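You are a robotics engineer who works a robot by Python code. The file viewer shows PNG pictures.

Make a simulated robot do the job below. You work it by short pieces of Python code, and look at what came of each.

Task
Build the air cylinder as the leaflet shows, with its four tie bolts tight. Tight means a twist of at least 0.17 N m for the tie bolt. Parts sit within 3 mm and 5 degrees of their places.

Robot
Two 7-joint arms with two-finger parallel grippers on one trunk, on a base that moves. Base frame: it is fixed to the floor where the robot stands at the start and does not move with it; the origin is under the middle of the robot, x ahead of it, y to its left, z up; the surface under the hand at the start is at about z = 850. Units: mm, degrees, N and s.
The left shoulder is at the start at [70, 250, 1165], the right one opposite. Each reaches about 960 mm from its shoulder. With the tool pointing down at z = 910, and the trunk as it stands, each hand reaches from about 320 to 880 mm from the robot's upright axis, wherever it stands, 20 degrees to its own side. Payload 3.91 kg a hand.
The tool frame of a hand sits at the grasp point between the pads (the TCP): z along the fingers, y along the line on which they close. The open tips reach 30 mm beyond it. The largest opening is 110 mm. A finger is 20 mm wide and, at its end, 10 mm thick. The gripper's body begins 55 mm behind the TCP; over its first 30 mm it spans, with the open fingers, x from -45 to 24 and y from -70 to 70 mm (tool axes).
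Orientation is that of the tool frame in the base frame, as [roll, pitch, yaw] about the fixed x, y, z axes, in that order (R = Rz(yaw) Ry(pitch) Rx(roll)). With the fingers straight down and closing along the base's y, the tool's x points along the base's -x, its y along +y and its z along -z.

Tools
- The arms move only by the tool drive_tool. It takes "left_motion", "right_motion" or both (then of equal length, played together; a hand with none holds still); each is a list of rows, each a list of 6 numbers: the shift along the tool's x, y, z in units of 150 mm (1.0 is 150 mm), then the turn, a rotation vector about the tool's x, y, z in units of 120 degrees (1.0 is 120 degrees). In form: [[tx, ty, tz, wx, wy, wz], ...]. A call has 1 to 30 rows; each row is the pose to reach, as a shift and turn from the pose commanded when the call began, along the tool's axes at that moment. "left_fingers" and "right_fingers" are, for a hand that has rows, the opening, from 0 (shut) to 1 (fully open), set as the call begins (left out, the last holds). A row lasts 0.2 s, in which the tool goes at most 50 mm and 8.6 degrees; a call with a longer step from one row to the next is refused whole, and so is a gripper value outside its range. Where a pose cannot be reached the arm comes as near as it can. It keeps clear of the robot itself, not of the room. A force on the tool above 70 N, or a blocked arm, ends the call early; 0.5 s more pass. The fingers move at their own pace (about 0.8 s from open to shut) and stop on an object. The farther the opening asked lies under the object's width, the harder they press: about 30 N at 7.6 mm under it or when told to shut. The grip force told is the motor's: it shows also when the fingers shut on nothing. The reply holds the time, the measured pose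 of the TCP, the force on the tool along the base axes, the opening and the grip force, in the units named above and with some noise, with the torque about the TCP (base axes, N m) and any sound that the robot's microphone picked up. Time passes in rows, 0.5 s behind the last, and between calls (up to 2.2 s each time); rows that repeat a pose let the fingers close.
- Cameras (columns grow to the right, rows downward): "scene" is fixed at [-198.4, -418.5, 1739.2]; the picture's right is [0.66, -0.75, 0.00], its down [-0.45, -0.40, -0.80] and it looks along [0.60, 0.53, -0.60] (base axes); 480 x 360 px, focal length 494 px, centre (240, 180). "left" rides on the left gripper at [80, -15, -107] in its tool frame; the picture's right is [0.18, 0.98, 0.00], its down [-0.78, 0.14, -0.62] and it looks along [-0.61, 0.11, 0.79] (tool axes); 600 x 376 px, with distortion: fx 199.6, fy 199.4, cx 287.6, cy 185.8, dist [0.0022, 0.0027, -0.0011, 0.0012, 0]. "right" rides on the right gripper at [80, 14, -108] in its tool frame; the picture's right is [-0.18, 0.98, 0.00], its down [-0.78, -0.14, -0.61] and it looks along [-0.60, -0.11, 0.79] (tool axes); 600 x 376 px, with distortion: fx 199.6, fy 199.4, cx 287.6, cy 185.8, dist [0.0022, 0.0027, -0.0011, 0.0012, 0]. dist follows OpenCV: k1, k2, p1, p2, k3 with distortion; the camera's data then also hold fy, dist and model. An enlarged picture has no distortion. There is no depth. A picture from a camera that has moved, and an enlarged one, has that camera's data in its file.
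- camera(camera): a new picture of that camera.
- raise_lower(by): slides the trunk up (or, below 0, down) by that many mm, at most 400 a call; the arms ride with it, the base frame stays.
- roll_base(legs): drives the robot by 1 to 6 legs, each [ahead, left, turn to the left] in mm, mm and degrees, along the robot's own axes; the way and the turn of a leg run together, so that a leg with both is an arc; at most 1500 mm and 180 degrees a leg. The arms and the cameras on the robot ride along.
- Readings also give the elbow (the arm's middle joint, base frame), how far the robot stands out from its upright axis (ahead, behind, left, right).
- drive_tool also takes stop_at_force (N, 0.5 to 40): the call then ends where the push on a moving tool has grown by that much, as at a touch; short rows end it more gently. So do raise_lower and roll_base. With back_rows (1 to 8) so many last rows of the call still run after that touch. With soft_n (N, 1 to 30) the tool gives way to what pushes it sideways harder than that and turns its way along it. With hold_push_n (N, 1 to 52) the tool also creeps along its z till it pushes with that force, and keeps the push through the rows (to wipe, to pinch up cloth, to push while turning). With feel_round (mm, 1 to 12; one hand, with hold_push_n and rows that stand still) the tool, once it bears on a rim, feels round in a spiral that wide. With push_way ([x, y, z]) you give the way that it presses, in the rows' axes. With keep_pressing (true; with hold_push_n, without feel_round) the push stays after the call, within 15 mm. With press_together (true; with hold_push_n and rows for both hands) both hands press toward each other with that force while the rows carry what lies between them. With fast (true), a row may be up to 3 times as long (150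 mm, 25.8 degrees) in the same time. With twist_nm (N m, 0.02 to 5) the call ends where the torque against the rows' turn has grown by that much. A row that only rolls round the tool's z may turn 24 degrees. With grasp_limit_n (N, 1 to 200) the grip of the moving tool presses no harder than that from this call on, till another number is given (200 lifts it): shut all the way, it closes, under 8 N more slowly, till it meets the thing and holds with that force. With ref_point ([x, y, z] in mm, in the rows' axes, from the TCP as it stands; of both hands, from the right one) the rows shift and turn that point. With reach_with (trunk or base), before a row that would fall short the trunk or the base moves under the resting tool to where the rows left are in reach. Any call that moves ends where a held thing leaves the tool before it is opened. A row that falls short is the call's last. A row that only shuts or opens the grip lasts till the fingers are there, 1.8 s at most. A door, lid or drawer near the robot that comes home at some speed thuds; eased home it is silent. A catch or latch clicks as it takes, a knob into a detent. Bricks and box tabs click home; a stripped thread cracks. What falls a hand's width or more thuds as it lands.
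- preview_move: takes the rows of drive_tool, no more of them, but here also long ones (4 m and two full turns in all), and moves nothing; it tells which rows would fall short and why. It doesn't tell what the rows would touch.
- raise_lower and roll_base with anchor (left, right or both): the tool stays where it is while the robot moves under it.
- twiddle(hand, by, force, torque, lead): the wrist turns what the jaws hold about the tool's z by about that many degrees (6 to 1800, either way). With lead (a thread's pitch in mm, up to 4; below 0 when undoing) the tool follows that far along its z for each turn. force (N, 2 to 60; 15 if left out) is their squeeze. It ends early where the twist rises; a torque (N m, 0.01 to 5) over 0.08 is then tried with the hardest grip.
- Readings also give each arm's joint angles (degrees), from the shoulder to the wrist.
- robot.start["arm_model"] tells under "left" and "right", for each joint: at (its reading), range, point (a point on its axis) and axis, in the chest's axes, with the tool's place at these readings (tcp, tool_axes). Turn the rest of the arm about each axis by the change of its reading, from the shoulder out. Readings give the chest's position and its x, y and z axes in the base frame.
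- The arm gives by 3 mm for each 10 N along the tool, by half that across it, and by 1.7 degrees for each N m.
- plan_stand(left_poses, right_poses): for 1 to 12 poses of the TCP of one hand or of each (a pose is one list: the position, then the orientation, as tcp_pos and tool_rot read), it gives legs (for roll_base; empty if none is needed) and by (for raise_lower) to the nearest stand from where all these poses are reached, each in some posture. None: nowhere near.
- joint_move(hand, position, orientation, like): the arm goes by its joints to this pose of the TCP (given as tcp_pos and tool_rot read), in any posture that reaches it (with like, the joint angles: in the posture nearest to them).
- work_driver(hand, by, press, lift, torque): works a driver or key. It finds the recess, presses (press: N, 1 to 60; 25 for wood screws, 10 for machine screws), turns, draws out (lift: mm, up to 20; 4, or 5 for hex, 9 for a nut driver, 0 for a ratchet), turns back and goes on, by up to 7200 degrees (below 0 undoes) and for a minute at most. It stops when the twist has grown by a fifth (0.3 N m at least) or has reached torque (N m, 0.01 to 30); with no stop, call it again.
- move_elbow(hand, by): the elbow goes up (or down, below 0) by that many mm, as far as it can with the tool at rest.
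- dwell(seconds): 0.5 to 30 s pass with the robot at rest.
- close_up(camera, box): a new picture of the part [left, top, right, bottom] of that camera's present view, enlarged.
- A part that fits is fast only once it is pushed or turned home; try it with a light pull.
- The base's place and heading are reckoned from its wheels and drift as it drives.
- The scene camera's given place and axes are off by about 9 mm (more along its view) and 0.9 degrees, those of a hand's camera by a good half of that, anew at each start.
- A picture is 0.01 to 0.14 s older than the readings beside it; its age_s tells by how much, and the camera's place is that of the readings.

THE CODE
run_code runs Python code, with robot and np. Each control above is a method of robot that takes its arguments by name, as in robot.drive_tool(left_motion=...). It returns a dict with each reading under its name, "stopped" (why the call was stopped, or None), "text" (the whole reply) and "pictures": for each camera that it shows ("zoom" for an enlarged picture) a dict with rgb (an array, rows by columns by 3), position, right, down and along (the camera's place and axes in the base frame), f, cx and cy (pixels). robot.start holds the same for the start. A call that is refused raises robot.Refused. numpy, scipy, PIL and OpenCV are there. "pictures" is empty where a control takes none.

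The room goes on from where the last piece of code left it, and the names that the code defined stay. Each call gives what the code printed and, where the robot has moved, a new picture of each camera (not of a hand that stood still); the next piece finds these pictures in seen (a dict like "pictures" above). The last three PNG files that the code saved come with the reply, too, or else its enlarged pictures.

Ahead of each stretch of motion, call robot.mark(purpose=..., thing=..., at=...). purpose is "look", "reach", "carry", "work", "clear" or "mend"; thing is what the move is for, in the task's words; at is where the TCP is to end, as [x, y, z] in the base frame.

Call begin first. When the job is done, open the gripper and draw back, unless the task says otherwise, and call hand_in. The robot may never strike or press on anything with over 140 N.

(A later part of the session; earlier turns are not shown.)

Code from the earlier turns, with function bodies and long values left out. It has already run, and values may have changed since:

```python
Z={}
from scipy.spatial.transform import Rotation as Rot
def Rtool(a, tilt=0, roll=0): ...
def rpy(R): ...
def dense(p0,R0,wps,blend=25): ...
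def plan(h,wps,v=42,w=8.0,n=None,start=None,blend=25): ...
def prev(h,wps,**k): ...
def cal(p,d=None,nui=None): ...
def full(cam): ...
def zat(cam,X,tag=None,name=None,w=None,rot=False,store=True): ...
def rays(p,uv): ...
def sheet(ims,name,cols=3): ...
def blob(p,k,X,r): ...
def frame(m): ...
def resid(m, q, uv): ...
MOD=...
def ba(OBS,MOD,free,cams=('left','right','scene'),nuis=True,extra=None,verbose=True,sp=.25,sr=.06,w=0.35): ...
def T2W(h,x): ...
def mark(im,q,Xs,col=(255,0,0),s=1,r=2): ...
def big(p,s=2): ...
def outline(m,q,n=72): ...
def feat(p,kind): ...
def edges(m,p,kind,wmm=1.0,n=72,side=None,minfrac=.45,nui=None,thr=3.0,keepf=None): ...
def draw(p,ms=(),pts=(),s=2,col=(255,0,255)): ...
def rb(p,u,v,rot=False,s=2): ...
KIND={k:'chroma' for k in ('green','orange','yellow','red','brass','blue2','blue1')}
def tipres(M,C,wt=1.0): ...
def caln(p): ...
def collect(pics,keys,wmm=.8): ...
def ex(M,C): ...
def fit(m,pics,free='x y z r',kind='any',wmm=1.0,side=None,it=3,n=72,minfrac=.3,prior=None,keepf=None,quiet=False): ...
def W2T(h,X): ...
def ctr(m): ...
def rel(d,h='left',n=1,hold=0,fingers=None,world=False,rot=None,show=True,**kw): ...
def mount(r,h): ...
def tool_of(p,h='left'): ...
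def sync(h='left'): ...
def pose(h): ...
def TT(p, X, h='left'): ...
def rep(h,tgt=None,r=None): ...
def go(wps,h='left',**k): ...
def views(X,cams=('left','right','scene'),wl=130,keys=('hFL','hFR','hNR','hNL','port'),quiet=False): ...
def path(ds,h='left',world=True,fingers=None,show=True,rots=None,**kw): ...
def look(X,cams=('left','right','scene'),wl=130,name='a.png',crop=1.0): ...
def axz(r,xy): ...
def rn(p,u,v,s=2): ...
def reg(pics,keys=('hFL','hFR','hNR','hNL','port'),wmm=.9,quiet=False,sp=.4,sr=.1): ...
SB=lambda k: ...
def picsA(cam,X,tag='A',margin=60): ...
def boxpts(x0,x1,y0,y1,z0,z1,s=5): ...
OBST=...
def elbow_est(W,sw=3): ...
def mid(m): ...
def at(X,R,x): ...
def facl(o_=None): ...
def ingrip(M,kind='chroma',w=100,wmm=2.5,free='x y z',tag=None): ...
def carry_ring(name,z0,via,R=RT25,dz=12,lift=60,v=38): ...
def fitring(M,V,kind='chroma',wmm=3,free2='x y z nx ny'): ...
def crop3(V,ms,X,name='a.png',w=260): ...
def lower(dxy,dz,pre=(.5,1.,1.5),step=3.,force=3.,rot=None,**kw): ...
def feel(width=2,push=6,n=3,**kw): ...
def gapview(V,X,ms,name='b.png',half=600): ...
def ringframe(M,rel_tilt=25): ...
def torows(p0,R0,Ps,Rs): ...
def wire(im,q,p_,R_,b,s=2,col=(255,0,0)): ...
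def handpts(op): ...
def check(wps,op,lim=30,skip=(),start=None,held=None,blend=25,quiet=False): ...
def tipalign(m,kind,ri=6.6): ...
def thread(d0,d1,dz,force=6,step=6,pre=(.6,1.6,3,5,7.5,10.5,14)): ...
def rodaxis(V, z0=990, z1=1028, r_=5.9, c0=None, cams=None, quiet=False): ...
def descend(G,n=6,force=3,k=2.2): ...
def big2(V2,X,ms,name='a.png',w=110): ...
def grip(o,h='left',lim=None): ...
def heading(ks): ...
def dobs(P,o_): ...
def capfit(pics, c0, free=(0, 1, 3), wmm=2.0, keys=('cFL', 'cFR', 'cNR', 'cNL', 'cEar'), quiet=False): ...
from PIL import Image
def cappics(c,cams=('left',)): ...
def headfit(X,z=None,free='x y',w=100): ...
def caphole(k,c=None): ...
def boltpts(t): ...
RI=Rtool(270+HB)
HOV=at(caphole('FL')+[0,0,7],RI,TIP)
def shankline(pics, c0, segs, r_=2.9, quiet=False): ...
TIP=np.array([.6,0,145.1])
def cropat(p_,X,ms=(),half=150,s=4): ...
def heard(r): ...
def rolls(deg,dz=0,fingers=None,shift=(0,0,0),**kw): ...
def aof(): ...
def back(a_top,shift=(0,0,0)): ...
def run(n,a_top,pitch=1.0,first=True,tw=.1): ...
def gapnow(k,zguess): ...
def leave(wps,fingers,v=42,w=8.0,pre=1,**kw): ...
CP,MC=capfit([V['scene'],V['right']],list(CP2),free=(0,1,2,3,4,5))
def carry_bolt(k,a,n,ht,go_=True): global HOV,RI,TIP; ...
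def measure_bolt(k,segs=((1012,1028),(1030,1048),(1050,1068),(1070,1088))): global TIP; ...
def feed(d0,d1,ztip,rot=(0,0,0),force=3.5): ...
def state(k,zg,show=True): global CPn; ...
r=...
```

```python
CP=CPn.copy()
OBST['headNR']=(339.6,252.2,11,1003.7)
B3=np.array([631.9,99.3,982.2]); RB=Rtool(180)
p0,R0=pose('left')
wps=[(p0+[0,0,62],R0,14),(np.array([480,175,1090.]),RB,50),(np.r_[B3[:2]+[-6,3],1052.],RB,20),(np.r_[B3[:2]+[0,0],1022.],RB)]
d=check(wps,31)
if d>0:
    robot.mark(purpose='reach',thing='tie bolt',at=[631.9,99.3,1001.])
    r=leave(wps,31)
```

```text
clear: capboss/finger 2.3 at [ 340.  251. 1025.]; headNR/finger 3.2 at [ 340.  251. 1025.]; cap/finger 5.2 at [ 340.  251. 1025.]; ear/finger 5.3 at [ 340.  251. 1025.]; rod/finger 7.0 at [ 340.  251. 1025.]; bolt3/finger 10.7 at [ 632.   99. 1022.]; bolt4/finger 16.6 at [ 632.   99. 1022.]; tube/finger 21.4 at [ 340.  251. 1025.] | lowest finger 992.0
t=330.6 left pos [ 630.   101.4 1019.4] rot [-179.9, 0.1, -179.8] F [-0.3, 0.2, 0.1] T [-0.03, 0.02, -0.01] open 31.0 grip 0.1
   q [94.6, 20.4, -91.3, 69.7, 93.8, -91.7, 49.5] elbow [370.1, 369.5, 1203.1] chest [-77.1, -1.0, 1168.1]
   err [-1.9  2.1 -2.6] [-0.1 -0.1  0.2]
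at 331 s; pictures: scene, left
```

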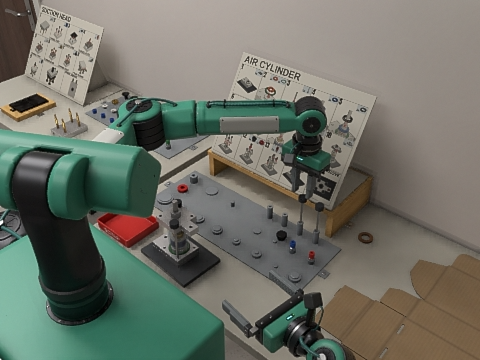

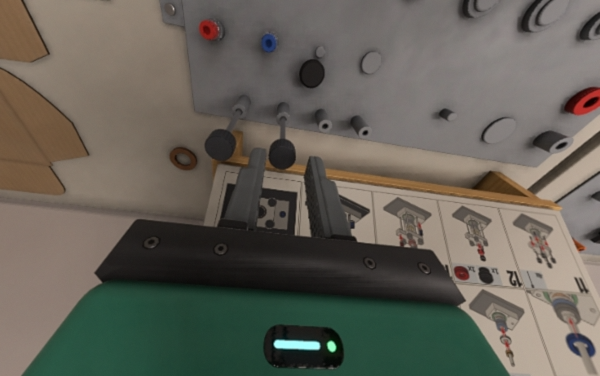

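```python
sync('left'); print(pose('left')[0],rpy(pose('left')[1]))
for nm,X in (('knob',[585,124,870]),('bfit',[563,73,885]),('rfit',[563,19,885]),('red',[559,468,860])):
    Z['L3'+nm]=zat('left',X,tag='L3',w=100,store=False)
m_,zl=headfit(B3,free='x y z')
m2,_=headfit(B3,zl,free='x y')
G=(np.array([m_['x'],m_['y'],m_['z']+19.0]),RB)
sheet([Z['L3'+n]['rgb'] for n in ('knob','bfit','rfit','red') if Z['L3'+n] is not None]+[draw(zl,[m_],s=1)],'a.png',cols=3)
if abs(m_['z']-982.2)<2.5 and np.linalg.norm(ctr(m_)[:2]-B3[:2])<3:
    r=descend(G,n=4,force=3,k=3)
```

```text
[ 630.31  101.3  1018.92] [-180.      0.02 -179.92]
{'x': 631.31, 'y': 98.16, 'z': 980.53, 'r': 10.9, 'h': 12.8, 'nx': 0, 'ny': 0} ['l:72:0.03']
{'x': 630.43, 'y': 98.05, 'z': np.float64(982.2), 'r': 10.9, 'h': 12.8, 'nx': 0, 'ny': 0} ['l:72:0.15']
t=331.9 left pos [ 632.3   99.3 1001.8] rot [180.0, 0.1, -179.8] F [0.0, 0.5, 0.0] T [-0.02, 0.0, 0.02] open 31.0 grip 0.1
   q [93.7, 19.9, -92.9, 69.3, 93.7, -89.6, 49.5] elbow [369.3, 366.8, 1193.4] chest [-75.7, -0.4, 1171.4]
   err [0.99 1.14 2.27] [ 0.  -0.1  0.2]
at 332 s; pictures: scene, left, a.png
```

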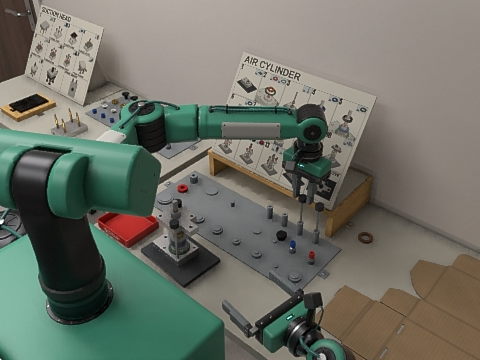

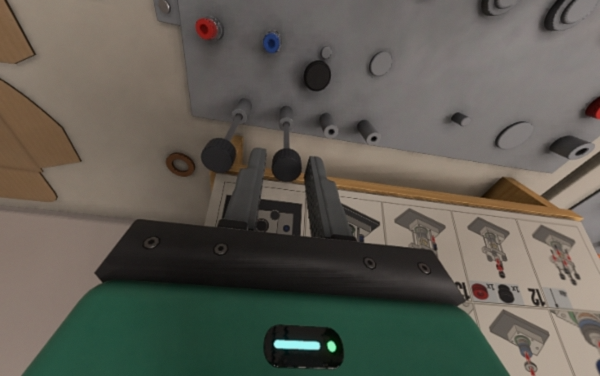

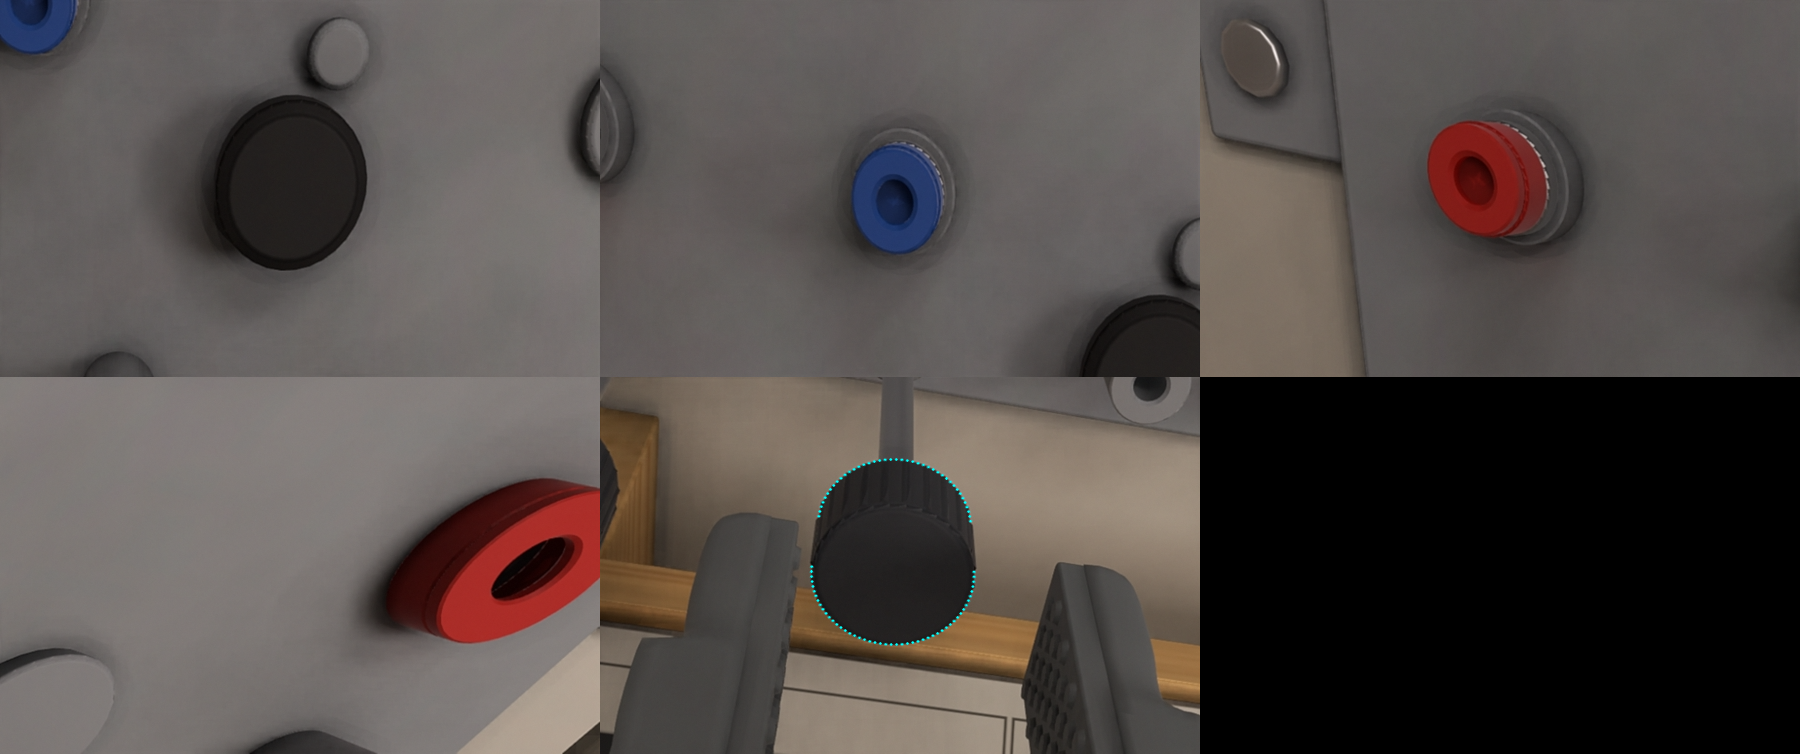

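```python
sync('left'); p0,R0=pose('left'); print(p0,rpy(R0))
m_,zl=headfit(G[0]-[0,0,19],free='x y z'); ht=TT(zl,ctr(m_)); print('head top in tool',ht)
p0,R0=carry_bolt('FR',180,3,ht)
wps=[(p0+[0,0,75],R0,20),(np.array([480,190,1155.]),RI,50),(np.r_[HOV[0][:2]+[20,-13],1152.],RI,10),HOV]
d=check(wps,21,held=boltpts(TIP)); rr_=prev('left',wps)
if d>3 and 'every row' in rr_['text'] and abs(ht[0])<1.5 and abs(ht[1])<1.3 and 17<ht[2]<21.5:
    grip(16.5)
    robot.mark(purpose='carry',thing='tie bolt',at=[float(x) for x in np.r_[HOV[0][:2],1027]])
    r=go(wps,v=36)
```

```text
[ 632.48   97.2  1001.82] [ 179.94    0.   -179.93]
{'x': 631.83, 'y': 97.58, 'z': 981.92, 'r': 10.9, 'h': 12.8, 'nx': 0, 'ny': 0} ['l:70:0.03']
head top in tool [ 0.65  0.35 19.89]
  clear: cap/held 6.6 at [ 392.  249. 1142.]; ear/held 15.5 at [ 392.  249. 1142.]; bolt4/finger 16.4 at [ 632.   97. 1004.]; capboss/held 21.3 at [ 392.  249. 1142.]; tube/held 24.7 at [ 392.  249. 1142.]; rod/held 27.6 at [ 392.  249. 1142.]; leaflet/motor 28.5 at [ 632.   97. 1004.] | lowest finger 973.8
left 11 rows: every row is in reach
grip 332.8 20.9 18.3 [-0.7, -0.2, -0.1] None []
t=336.2 left pos [ 392.3  249.  1142.9] rot [179.7, -0.2, -179.9] F [0.4, -0.7, 0.3] T [-0.03, 0.02, 0.01] open 20.9 grip 17.5
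   q [106.9, 55.5, -83.9, 118.1, 108.1, -103.0, 65.3] elbow [221.4, 566.7, 1241.4] chest [-77.8, -0.1, 1171.8]
   err [ 0.25 -0.04  0.89] [0.3 0.2 0.1]
at 336 s; pictures: scene, left, 1544_zoom.png
```

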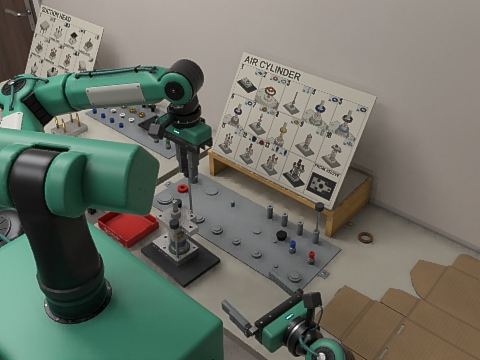

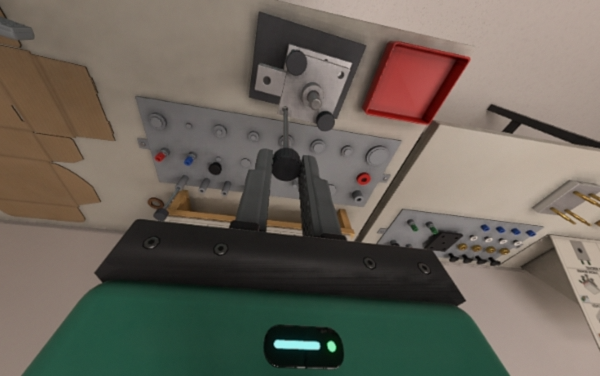

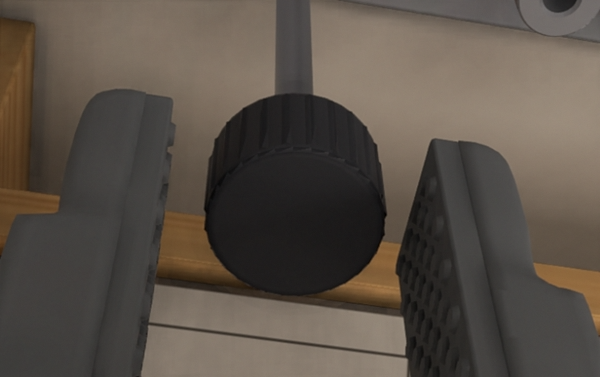

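```python
V=views([367.4,276.6,985],cams=('right','scene'),quiet=True)
CP,_=capfit([V['scene'],V['right']],list(CP),free=(0,1,2,3))
Lf,s,T=measure_bolt('FR')
```

```text
cap [367.46 276.89 989.48  -4.25] [-0.0017, -0.0016] [('cEar', 'r'), ('cEar', 's'), ('cFR', 'r'), ('cFR', 's'), ('cNL', 's')] rms 0.088
[ 393.04  250.55 1141.59] [ 179.71   -0.13 -179.92]
{'x': 391.95, 'y': 250.56, 'z': 1121.62, 'r': 10.9, 'h': 12.8, 'nx': 0, 'ny': 0} ['l:70:0.03']
head top in tool [ 1.04 -0.09 19.97]
tip guess [391.67 251.19 995.62] hole [391.41 249.09 989.48] block [391.47 248.83 886.05]
line at z 1049.25 [392.75 250.18] slope deg [-0.32 -0.07] [('r', 1020, -0.0, 2.68, 1.0), ('r', 1039, -0.05, 2.63, 1.0), ('s', 1020, -0.05, 2.73, 1.0), ('s', 1039, -0.05, 2.73, 1.0), ('s', 1059, -0.0, 2.73, 1.0), ('s', 1079, -0.05, 2.73, 1.0), ('r', 1039, -0.0, 2.68, 1.0), ('r', 1059, -0.0, 2.83, 1.0), ('r', 1079, -0.0, 2.88, 1.0), ('s', 1020, -0.0, 2.73, 1.0), ('s', 1039, 0.05, 2.68, 1.0), ('s', 1059, -0.0, 2.78, 1.0), ('s', 1079, -0.0, 2.68, 1.0)]
static: tip [393.05 250.24] head [392.35 250.09] tip-hole [1.63 1.15]
cap [367.02 277.02 989.48  -4.19] [-0.0017, -0.0016] [('cEar', 'l'), ('cFR', 'l'), ('cNL', 'l')] rms 0.11
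left: tip [391.86 250.13] head [ 391.95  250.56 1121.62] tip-hole [0.86 0.88]
at 336 s; pictures: a.png
```

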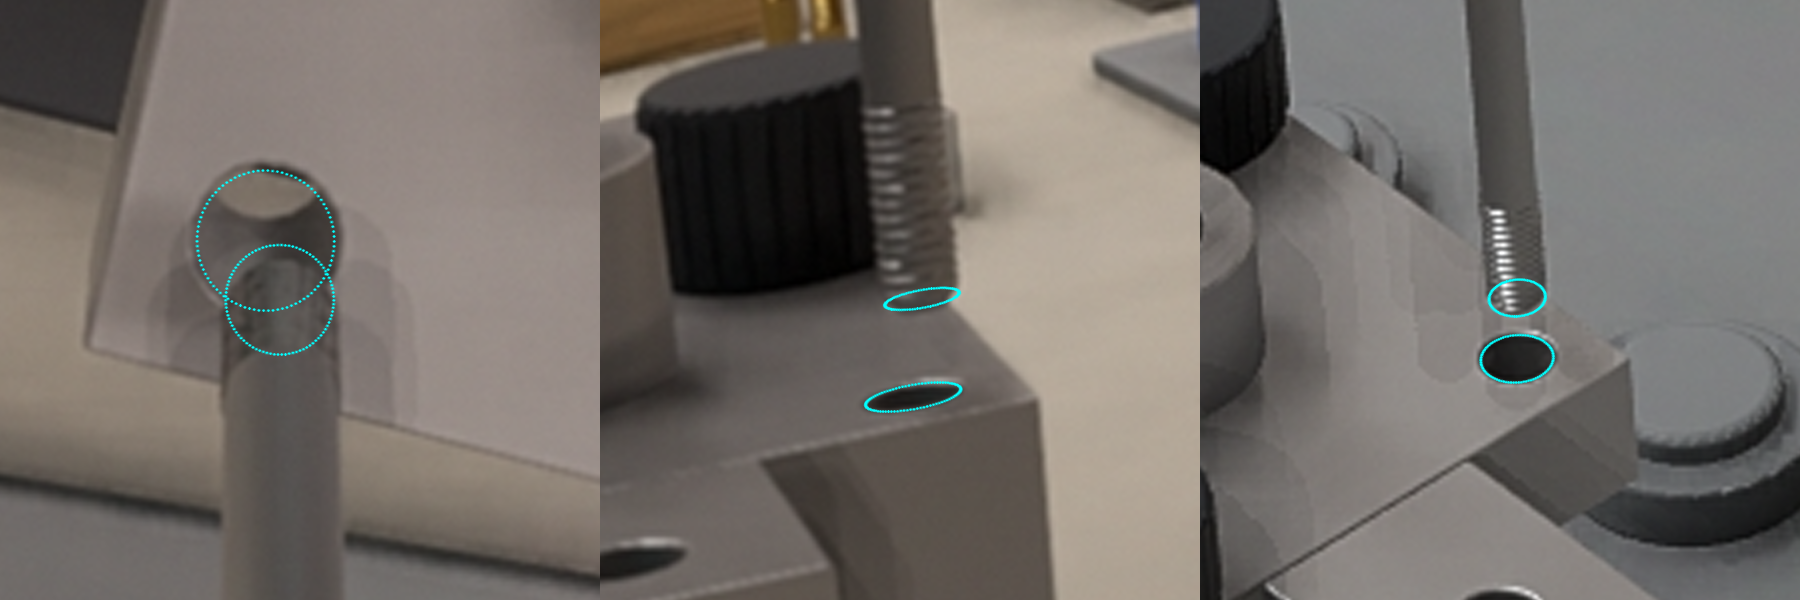

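```python
r=feed((-1.55,-1.0),(-1.1,-1.15),T[2],rot=(0,.2,0))
```

```text
t=343.9 left pos [ 391.9  249.3 1026.5] rot [179.7, -0.2, -179.9] F [-0.3, 1.3, -0.7] T [0.05, 0.04, 0.0] open 20.9 grip 18.1
   q [96.8, 57.7, -90.0, 123.2, 96.1, -93.0, 65.8] elbow [218.0, 576.1, 1200.3] chest [-76.8, 0.9, 1172.0]
   err [-0.04 -0.1   3.13] [ 0.01 -0.13  0.02]
   >> stopped in row 27 (left hand): the force on the tool changed by as much as was asked; the commanded pose now lies on the row's line, as far along as the tool got ["stopped in row 27 (left hand): the force on the tool changed by as much as was asked; the commanded pose now lies on the row's line, as far along as the tool got"]
at 344 s; pictures: scene, left
```

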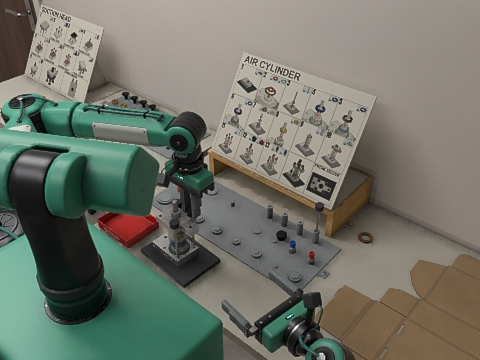

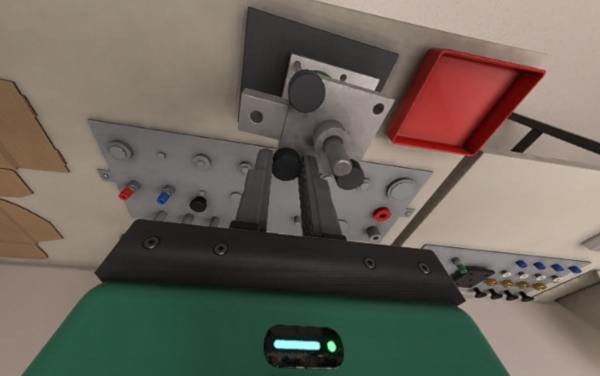

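```python
m_=state('FR',1007)
```

```text
[ 391.23  249.09 1027.89] [ 179.68   -0.14 -179.93]
{'x': 390.17, 'y': 249.12, 'z': 1007.58, 'r': 10.9, 'h': 12.8, 'nx': 0, 'ny': 0} ['l:71:0.04']
head top in tool [ 1.01 -0.08 20.31]
reg: no holes ('right', 'g107')
cap [366.47 275.54 990.09  -4.43] [0.0383, 0.0098] [('cEar', 'r'), ('cEar', 's'), ('cNL', 's')] rms 0.066
cap [366.37 276.74 989.65  -4.39] [0.0383, 0.0098] [('cEar', 'l'), ('cNL', 'l')] rms 0.059
head top over cap centre 17.93
at 344 s; pictures: a.png
```

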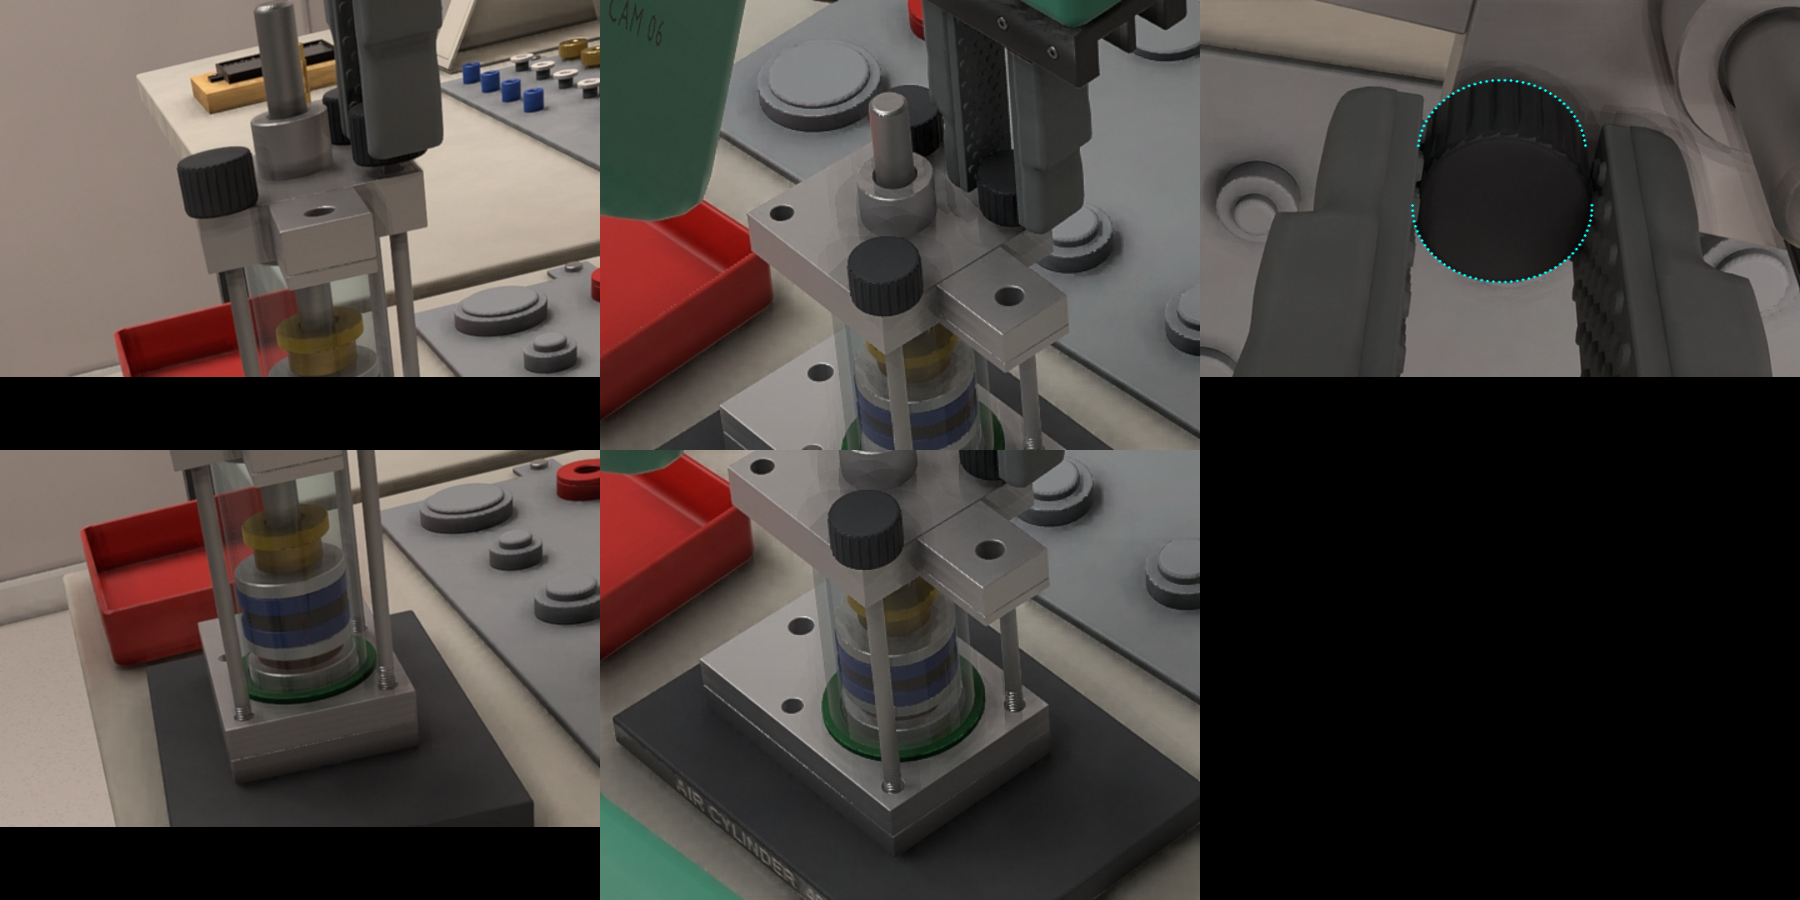

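```python
pv=robot.preview_move(left_motion=[[0,0,0,0,0,d/120] for d in (24,48,72,97.5)]); print(pv['text'])
if 'every row' in pv['text']:
    robot.mark(purpose='work',thing='tie bolt',at=[390.6,249.1,1023.8])
    r=rolls(96,dz=.27,fingers=18.3,shift=(-1.0,-.9,0),twist_nm=.1)
    if not r['stopped']:
        back(178.8,shift=(.2,.9,-.5))
        r=run(13,178.8,first=False,tw=.1)
```

```text
every row is in reach
t345.4 +96 pos [391.7, 248.7, 1027.2] yaw 83.8 F [-0.2, 0.7, -0.3] T [-0.01, -0.01, -0.02] op 21.1 g 12.7 elb 1189.8  
t347.1 -95 pos [391.4, 249.6, 1025.6] yaw 178.6 F [-0.1, -1.2, 0.5] T [0.0, -0.03, -0.02] op 28.1 g 0.0 elb 1192.2  
t348.6 +96 pos [391.3, 248.7, 1025.5] yaw 82.5 F [1.3, -1.2, 0.2] T [0.0, -0.01, 0.01] op 21.2 g 11.4 elb 1195.5  
t350.3 -96 pos [391.2, 249.2, 1025.2] yaw 178.7 F [0.5, 0.1, 0.8] T [-0.03, -0.01, 0.0] op 28.0 g 0.0 elb 1196.4  
t351.8 +96 pos [391.3, 248.6, 1025.3] yaw 82.6 F [0.8, -0.3, -0.9] T [-0.09, -0.09, -0.01] op 20.9 g 8.3 elb 1194.3  
t353.4 -96 pos [391.5, 248.8, 1025.3] yaw 178.7 F [0.8, 0.0, -0.2] T [-0.01, -0.02, -0.03] op 27.9 g 0.1 elb 1200.9  
t355.1 +96 pos [391.4, 248.9, 1025.4] yaw 82.4 F [3.6, 1.4, 0.6] T [0.04, -0.12, 0.06] op 20.8 g 9.0 elb 1185.5  
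t356.8 -96 pos [389.5, 248.7, 1026.0] yaw 178.7 F [0.2, 0.5, -0.1] T [0.0, 0.0, -0.02] op 28.0 g 0.1 elb 1197.4  
t358.2 +96 pos [391.3, 249.6, 1025.9] yaw 82.4 F [0.2, 4.4, 0.2] T [0.06, -0.05, 0.03] op 21.1 g 9.5 elb 1185.5  
t359.9 -96 pos [390.3, 248.6, 1023.5] yaw 178.5 F [0.0, 1.1, 0.1] T [0.01, -0.01, 0.02] op 28.1 g 0.0 elb 1197.9  
t361.6 +96 pos [390.3, 249.4, 1025.4] yaw 82.5 F [1.8, -0.6, 1.0] T [0.03, 0.0, 0.01] op 21.0 g 11.5 elb 1193.6  
t363.4 -96 pos [389.7, 249.4, 1026.2] yaw 178.6 F [0.0, 0.2, -0.1] T [0.01, -0.01, -0.01] op 28.1 g 0.0 elb 1193.1  
t365.1 +96 pos [391.7, 250.8, 1023.8] yaw 82.3 F [1.5, -1.4, 3.1] T [0.02, 0.03, 0.02] op 21.1 g 11.9 elb 1189.1  
t366.8 -96 pos [391.3, 249.7, 1023.3] yaw 179.0 F [0.4, 0.3, -0.4] T [0.02, -0.01, -0.01] op 27.9 g 0.0 elb 1199.6  
t368.4 +96 pos [391.3, 249.4, 1022.9] yaw 82.4 F [2.0, 2.4, 1.3] T [-0.02, -0.12, 0.01] op 20.7 g 8.6 elb 1192.9  
t370.1 -96 pos [390.8, 249.4, 1023.8] yaw 178.8 F [-0.3, 0.2, -0.9] T [0.03, 0.0, 0.0] op 28.1 g 0.1 elb 1199.0  
t371.9 +96 pos [391.5, 249.9, 1023.6] yaw 82.5 F [1.0, 2.1, 0.1] T [0.08, -0.14, 0.01] op 20.9 g 8.3 elb 1187.1  
t373.5 -96 pos [390.8, 249.5, 1023.1] yaw 178.6 F [0.6, -0.5, -1.1] T [-0.02, -0.01, 0.0] op 27.9 g 0.0 elb 1194.6  
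t375.4 +96 pos [391.4, 249.5, 1023.0] yaw 82.3 F [1.8, -0.1, -0.1] T [-0.03, -0.05, 0.02] op 21.0 g 9.6 elb 1190.1  
t377.1 -96 pos [389.9, 248.6, 1023.1] yaw 178.9 F [-0.9, 1.1, 0.1] T [-0.01, -0.01, 0.04] op 28.1 g 0.0 elb 1194.9  
t378.6 +96 pos [391.1, 249.1, 1023.3] yaw 82.7 F [1.6, 2.6, 1.1] T [0.03, 0.02, 0.01] op 21.2 g 11.7 elb 1191.2  
t380.1 -96 pos [391.8, 248.2, 1023.0] yaw 178.8 F [0.0, -0.9, 1.0] T [0.01, -0.02, -0.01] op 28.6 g 0.0 elb 1192.7  
t381.8 +96 pos [392.2, 248.4, 1023.1] yaw 82.7 F [-1.5, 2.6, -0.1] T [0.01, -0.04, 0.01] op 21.1 g 11.5 elb 1186.7  
t383.2 -96 pos [392.0, 248.7, 1023.1] yaw 178.7 F [0.4, -1.1, 0.1] T [0.04, 0.08, -0.03] op 28.3 g 0.1 elb 1193.3  
t384.9 +96 pos [391.3, 249.9, 1024.0] yaw 82.4 F [-0.7, 1.6, 0.0] T [-0.05, 0.01, 0.02] op 21.0 g 9.0 elb 1191.6  
t386.9 -96 pos [391.1, 249.6, 1024.2] yaw 178.7 F [0.2, 0.2, 1.3] T [-0.01, -0.01, -0.02] op 28.0 g 0.2 elb 1196.6  
t388.5 +96 pos [391.3, 249.8, 1023.9] yaw 82.4 F [2.9, 0.9, -0.3] T [0.05, -0.02, 0.04] op 20.7 g 8.9 elb 1188.0
at 388 s; pictures: scene, left
```

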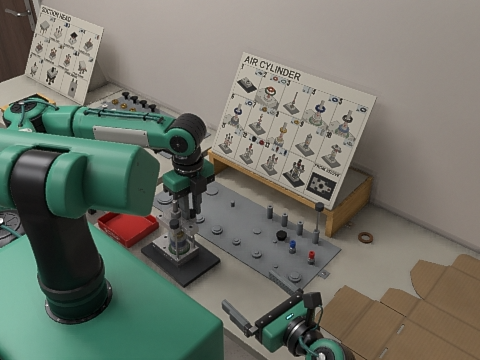

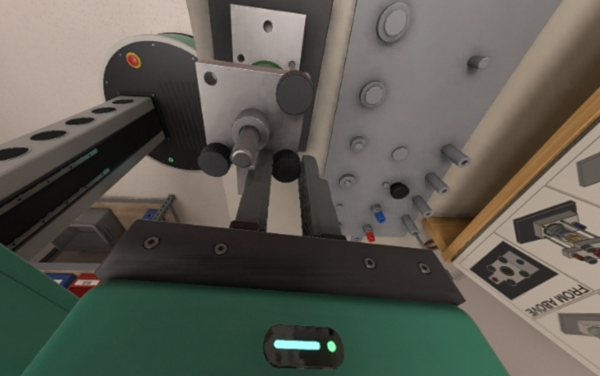

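```python
sync('left'); p,R=pose('left'); print(p,rpy(R))
m_,zh=headfit([p[0],p[1],1003.5],free='x y z'); print('head top in tool',TT(zh,ctr(m_)))
mFL,_=headfit([394.8,300.8,1003.5],free='x y z'); mNR,_=headfit([339.6,252.2,1003.5],free='x y z')
V=views([367.4,276.6,985],cams=('right','scene'),quiet=False)
for k,xy in (('FL',(394.8,300.8)),('NR',(339.6,252.2)),('FR',(391.4,249))):
    print(k); fit(dict(x=xy[0],y=xy[1],z=1003.5,r=10.9,h=13.6,nx=0,ny=0),[V['right'],V['scene']],'x y z',kind='dark',wmm=1.5)
Image.fromarray(big(V['right'],2)).save('a.png'); Image.fromarray(big(V['scene'],2)).save('b.png')
```

```text
[ 392.65  248.4  1022.28] [-179.59    0.06   82.5 ]
{'x': 392.41, 'y': 248.57, 'z': 1003.02, 'r': 10.9, 'h': 12.8, 'nx': 0, 'ny': 0} ['l:72:0.03']
head top in tool [ 0.16 -0.12 19.26]
{'x': 395.5, 'y': 300.28, 'z': 1003.86, 'r': 10.9, 'h': 12.8, 'nx': 0, 'ny': 0} ['l:65:0.09']
{'x': 340.9, 'y': 251.85, 'z': 1003.42, 'r': 10.9, 'h': 12.8, 'nx': 0, 'ny': 0} ['l:59:0.03']
reg: no holes ('right', 'g109')
reg ('scene', 'g110') ['port', 'hNL'] [-0.01 -0.    0.02 -0.    0.    0.  ]
FL
{'x': 388.29, 'y': 278.41, 'z': 1008.22, 'r': 10.9, 'h': 13.6, 'nx': 0, 'ny': 0} ['r:23:0.06']
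NR
{'x': 339.15, 'y': 251.55, 'z': 1004.45, 'r': 10.9, 'h': 13.6, 'nx': 0, 'ny': 0} ['r:72:0.14', 's:70:0.10']
FR
{'x': 390.51, 'y': 248.26, 'z': 1004.65, 'r': 10.9, 'h': 13.6, 'nx': 0, 'ny': 0} ['r:52:0.15', 's:44:0.18']
at 388 s; pictures: a.png, b.png
```

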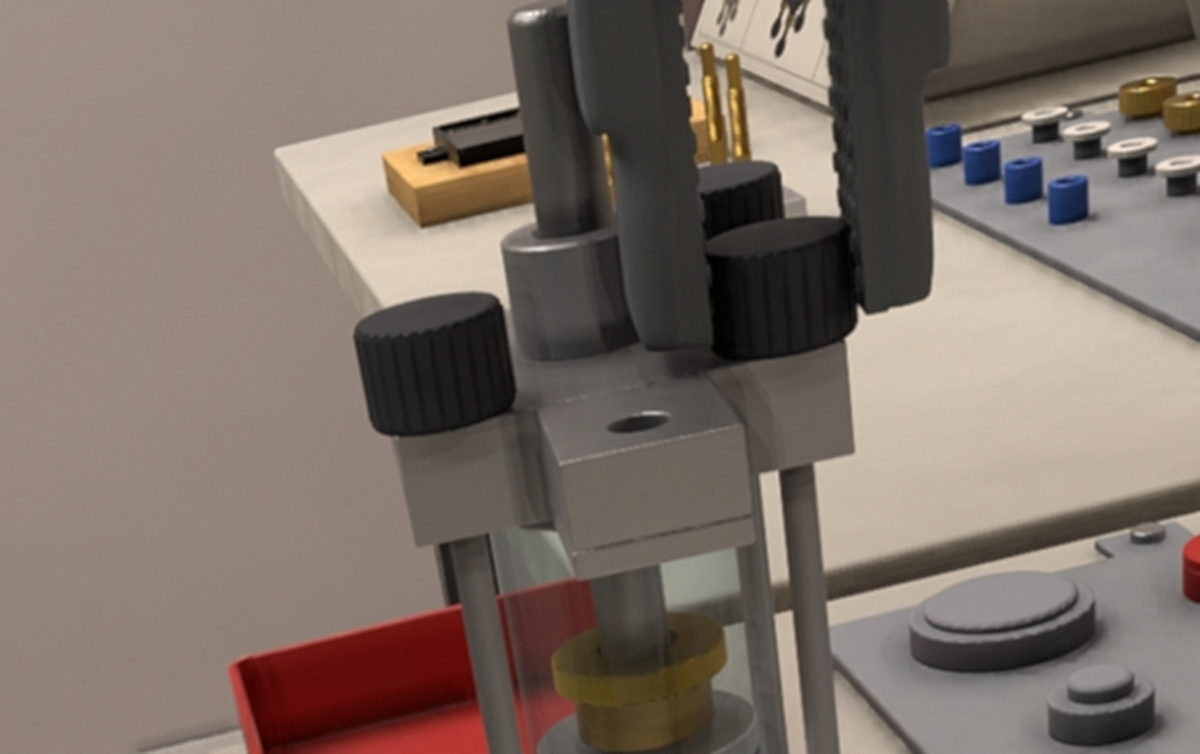

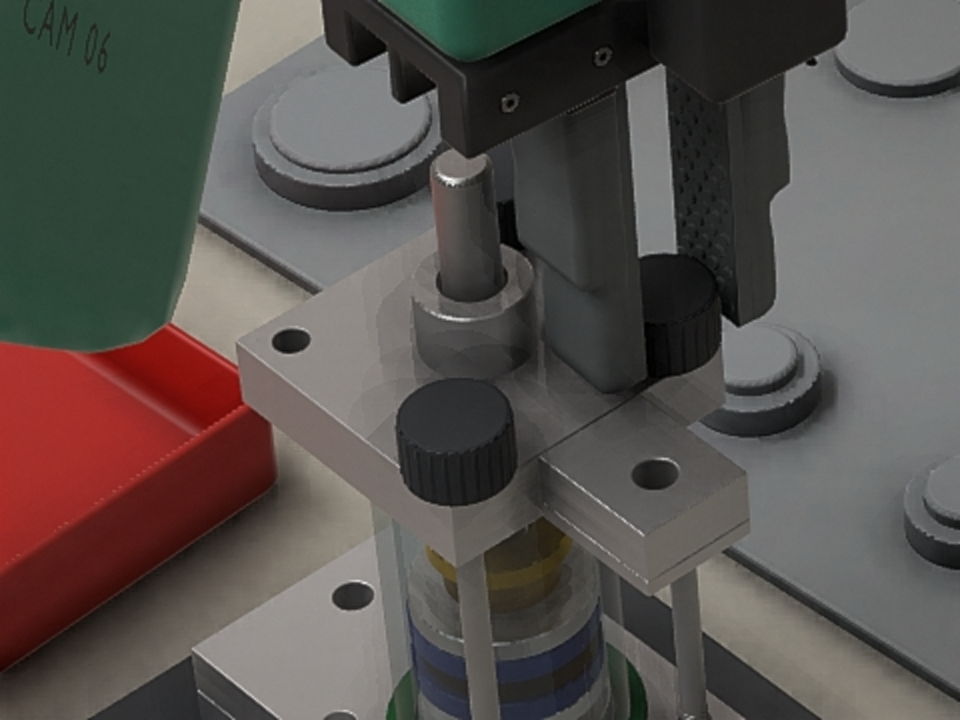

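```python
OBST['headFR']=(391.4,249.0,11,1003.7)
B4=np.array([632.1,49.4,982.2]); RB=Rtool(180)
p0,R0=pose('left')
wps=[(p0+[0,0,40],R0,16),(p0+[30,-25,52],R0,15),(np.r_[B4[:2]+[-8,6],1050.],RB,20),(np.r_[B4[:2]+[0,0],1022.],RB)]
d=check(wps,31); rr_=prev('left',wps,w=14)
try:
    robot.preview_move(left_motion=[[0,0,0,0,0,0]])
except Exception as e: print(e)
print(len(plan('left',wps,v=42,w=8)[0]))
if d>0 and 'every row' in rr_['text']:
    robot.mark(purpose='reach',thing='tie bolt',at=[632.1,49.4,1001.])
    r=leave(wps,31)
```

```text
clear: capboss/finger 2.7 at [ 393.  248. 1024.]; headFR/finger 3.3 at [ 393.  248. 1024.]; cap/finger 4.9 at [ 393.  248. 1024.]; ear/finger 4.9 at [ 393.  248. 1024.]; rod/finger 7.4 at [ 393.  248. 1024.]; bolt4/finger 10.7 at [ 632.   49. 1022.]; headNR/finger 16.4 at [ 393.  248. 1024.]; tube/finger 21.1 at [ 393.  248. 1024.] | lowest finger 992.0
left 12 rows: every row is in reach
17
t=393.2 left pos [ 630.6   52.3 1022.2] rot [179.9, 0.2, -180.0] F [0.1, 0.5, -0.2] T [-0.01, 0.03, 0.01] open 30.8 grip 0.1
   q [95.0, 14.6, -91.8, 66.2, 94.3, -91.2, 51.8] elbow [379.9, 330.0, 1203.9] chest [-77.2, 0.1, 1172.1]
   err [-1.5  2.9  0.2] [ 0.1 -0.2  0. ]
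at 393 s; pictures: scene, left
```

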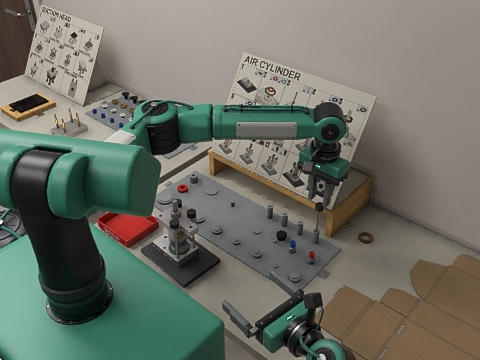

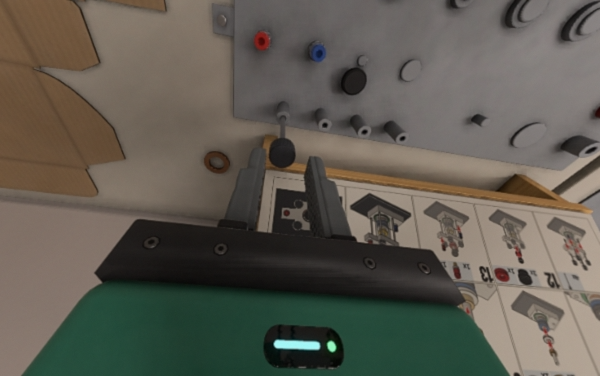

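```python
sync('left'); print(pose('left')[0],rpy(pose('left')[1]))
for nm,X in (('knob',[585,124,870]),('bfit',[563,73,885]),('rfit',[563,19,885])):
    Z['L4'+nm]=zat('left',X,tag='L4',w=100,store=False)
m_,zl=headfit(B4,free='x y z')
G=(np.array([m_['x'],m_['y'],m_['z']+19.0]),RB)
V=views([367.4,276.6,985],cams=('scene',),quiet=False)
cs,_=capfit([V['scene']],[367.4,276.8,989.55,-4.2,0,0],free=(0,1,3))
Image.fromarray(draw(zl,[m_],s=1)).save('a.png')
if abs(m_['z']-982.2)<2.5 and np.linalg.norm(ctr(m_)[:2]-B4[:2])<3:
    r=descend(G,n=4,force=3,k=3)
```

```text
[ 628.27   51.66 1023.12] [ 179.85    0.27 -179.87]
{'x': 629.66, 'y': 48.55, 'z': 982.36, 'r': 10.9, 'h': 12.8, 'nx': 0, 'ny': 0} ['l:72:0.03']
reg ('scene', 'g111') ['port', 'hFR', 'hNL'] [ 0.    0.08 -0.03 -0.01  0.01  0.05]
cap [367.36 276.61 989.55  -4.41] [0.0, 0.0] [('cEar', 's'), ('cNL', 's')] rms 0.081
t=394.5 left pos [631.8  48.1 999. ] rot [-179.9, -0.4, -179.9] F [0.7, -0.1, 0.6] T [-0.01, 0.01, 0.0] open 30.8 grip 0.1
   q [93.5, 13.9, -93.2, 65.4, 94.3, -89.1, 51.6] elbow [379.5, 325.1, 1197.9] chest [-76.5, -0.9, 1172.7]
   err [ 2.14 -0.45 -2.36] [-0.1  0.4  0.1]
at 394 s; pictures: scene, left, a.png
```

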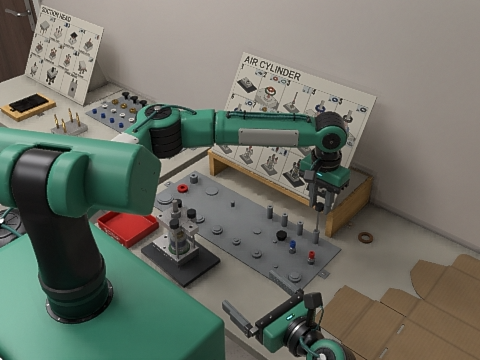

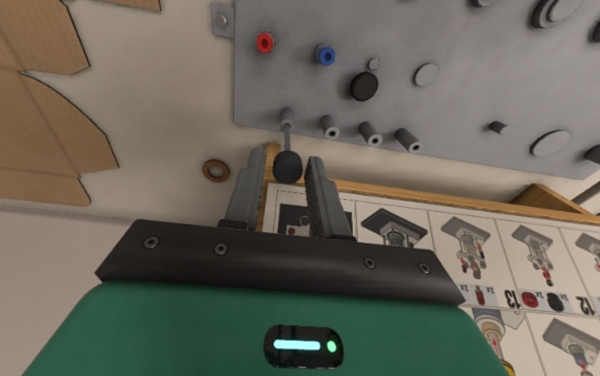

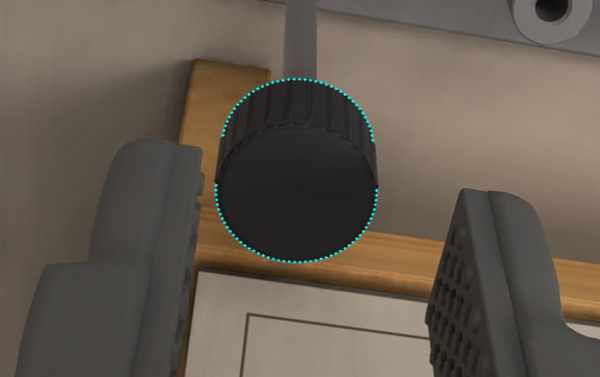

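```python
CP=np.array([367.38,276.7,989.55,-4.33,0,0])
sync('left'); p0,R0=pose('left'); print(p0,rpy(R0))
m_,zl=headfit(G[0]-[0,0,19],free='x y z'); ht=TT(zl,ctr(m_)); print('head top in tool',ht)
p0,R0=carry_bolt('NL',179.5,4,ht)
wps=[(p0+[0,0,75],R0,20),(np.array([470,200,1200.]),RI,60),(np.r_[HOV[0][:2]+[0,0],1200.],RI,22),HOV]
d=check(wps,21,held=boltpts(TIP)); rr_=prev('left',wps)
if d>3 and 'every row' in rr_['text'] and abs(ht[0])<1.5 and abs(ht[1])<1.3 and 17<ht[2]<21.5:
    grip(16.5)
    robot.mark(purpose='carry',thing='tie bolt',at=[float(x) for x in np.r_[HOV[0][:2],1027]])
    r=go(wps,v=36)
```

```text
[ 632.02   47.42 1000.13] [-179.85   -0.24 -179.86]
{'x': 631.76, 'y': 48.46, 'z': 982.25, 'r': 10.9, 'h': 12.8, 'nx': 0, 'ny': 0} ['l:72:0.03']
head top in tool [ 0.19  1.09 17.89]
  clear: cap/held 6.5 at [ 344.  305. 1140.]; capboss/held 21.5 at [ 344.  305. 1145.]; rod/held 22.1 at [ 372.  281. 1200.]; tube/held 24.8 at [ 344.  305. 1140.]; leaflet/motor 28.1 at [ 632.   47. 1002.] | lowest finger 972.1
left 15 rows: every row is in reach
grip 395.3 20.8 17.5 [1.0, -0.3, 0.3] None []
t=399.7 left pos [ 343.3  304.5 1140.8] rot [-180.0, -0.3, 179.7] F [-0.1, -0.2, -0.3] T [0.02, 0.02, -0.02] open 20.8 grip 17.1
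   q [111.4, 66.9, -86.5, 125.3, 110.8, -103.7, 61.0] elbow [151.0, 609.7, 1236.3] chest [-78.0, 0.1, 1173.4]
   err [-0.35 -0.03  0.86] [0.  0.3 0.2]
at 400 s; pictures: scene, left, 1677_zoom.png
```

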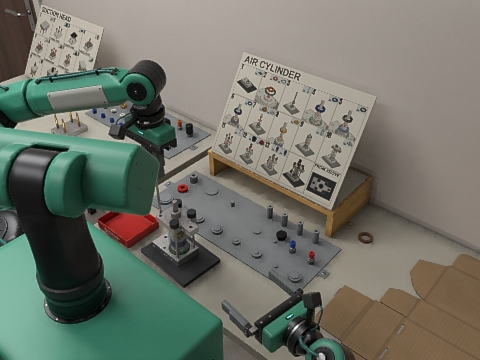

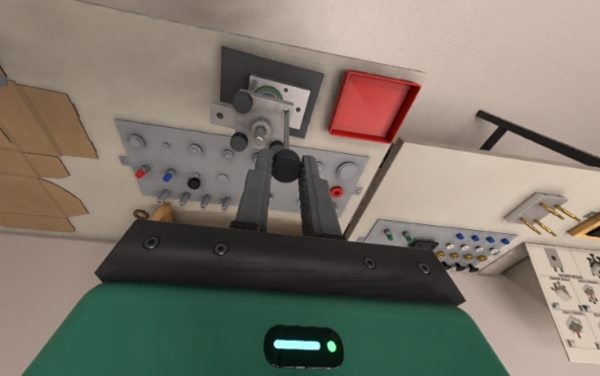

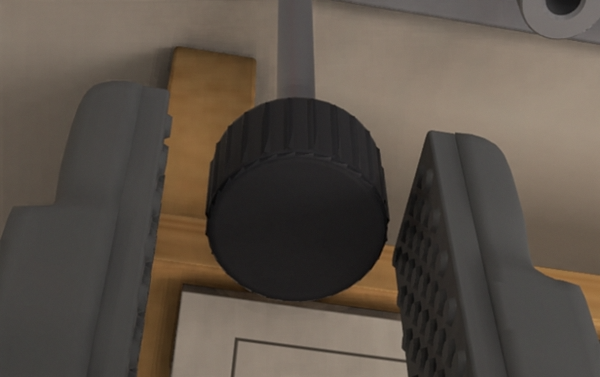

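```python
def earmodel(c):
    X=np.array(c[:3])+Rot.from_euler('z',c[3],degrees=True).as_matrix()@[0,-53.7,0]
    return dict(x=X[0],y=X[1],z=X[2],r=4.2,nx=0,ny=0)
MOD['ear']=earmodel(CP); KIND['ear']='dark'
_views=views
def views(X,cams=('left','right','scene'),wl=130,keys=None,quiet=False):
    V={}
    for c in cams:
        if c=='right':
            z=zat(c,X,store=False); ze=zat(c,ctr(MOD['ear']),store=False); reg([z,ze],('ear',),quiet=quiet); V[c]=z
        else: V.update(_views(X,(c,),wl=wl,keys=keys or ('hNL','port'),quiet=quiet))
    return V
Lf,s,T=measure_bolt('NL')
```

```text
[ 343.91  304.72 1140.94] [179.96  -0.2  179.67]
{'x': 343.4, 'y': 304.64, 'z': 1122.11, 'r': 10.9, 'h': 12.8, 'nx': 0, 'ny': 0} ['l:72:0.04']
head top in tool [ 0.44 -0.1  18.83]
tip guess [342.97 304.74 996.11] hole [343.46 304.54 989.55] block [342.83 303.81 885.93]
line at z 1049.25 [344.74 305.59] slope deg [-0.29 -0.17] [('r', 1020, 0.05, 2.63, 1.0), ('r', 1039, -0.0, 2.68, 1.0), ('s', 1020, -0.0, 2.73, 1.0), ('s', 1039, -0.1, 2.68, 1.0), ('s', 1059, -0.05, 2.68, 1.0), ('s', 1079, -0.0, 2.78, 1.0), ('r', 1020, -0.05, 2.68, 1.0), ('r', 1039, -0.0, 2.63, 1.0), ('r', 1059, -0.0, 2.68, 1.0), ('r', 1079, -0.0, 2.68, 1.0), ('s', 1020, -0.05, 2.68, 1.0), ('s', 1039, -0.05, 2.63, 1.0), ('s', 1059, -0.0, 2.73, 1.0), ('s', 1079, -0.1, 2.78, 1.0)]
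static: tip [345.01 305.74] head [344.38 305.37] tip-hole [1.55 1.21]
cap [367.24 276.61 989.55  -4.07] [0.0, 0.0] [('cEar', 'l'), ('cNL', 'l')] rms 0.138
left: tip [342.87 305.22] head [ 343.4   304.64 1122.11] tip-hole [-0.33  0.88]
at 400 s; pictures: a.png
```

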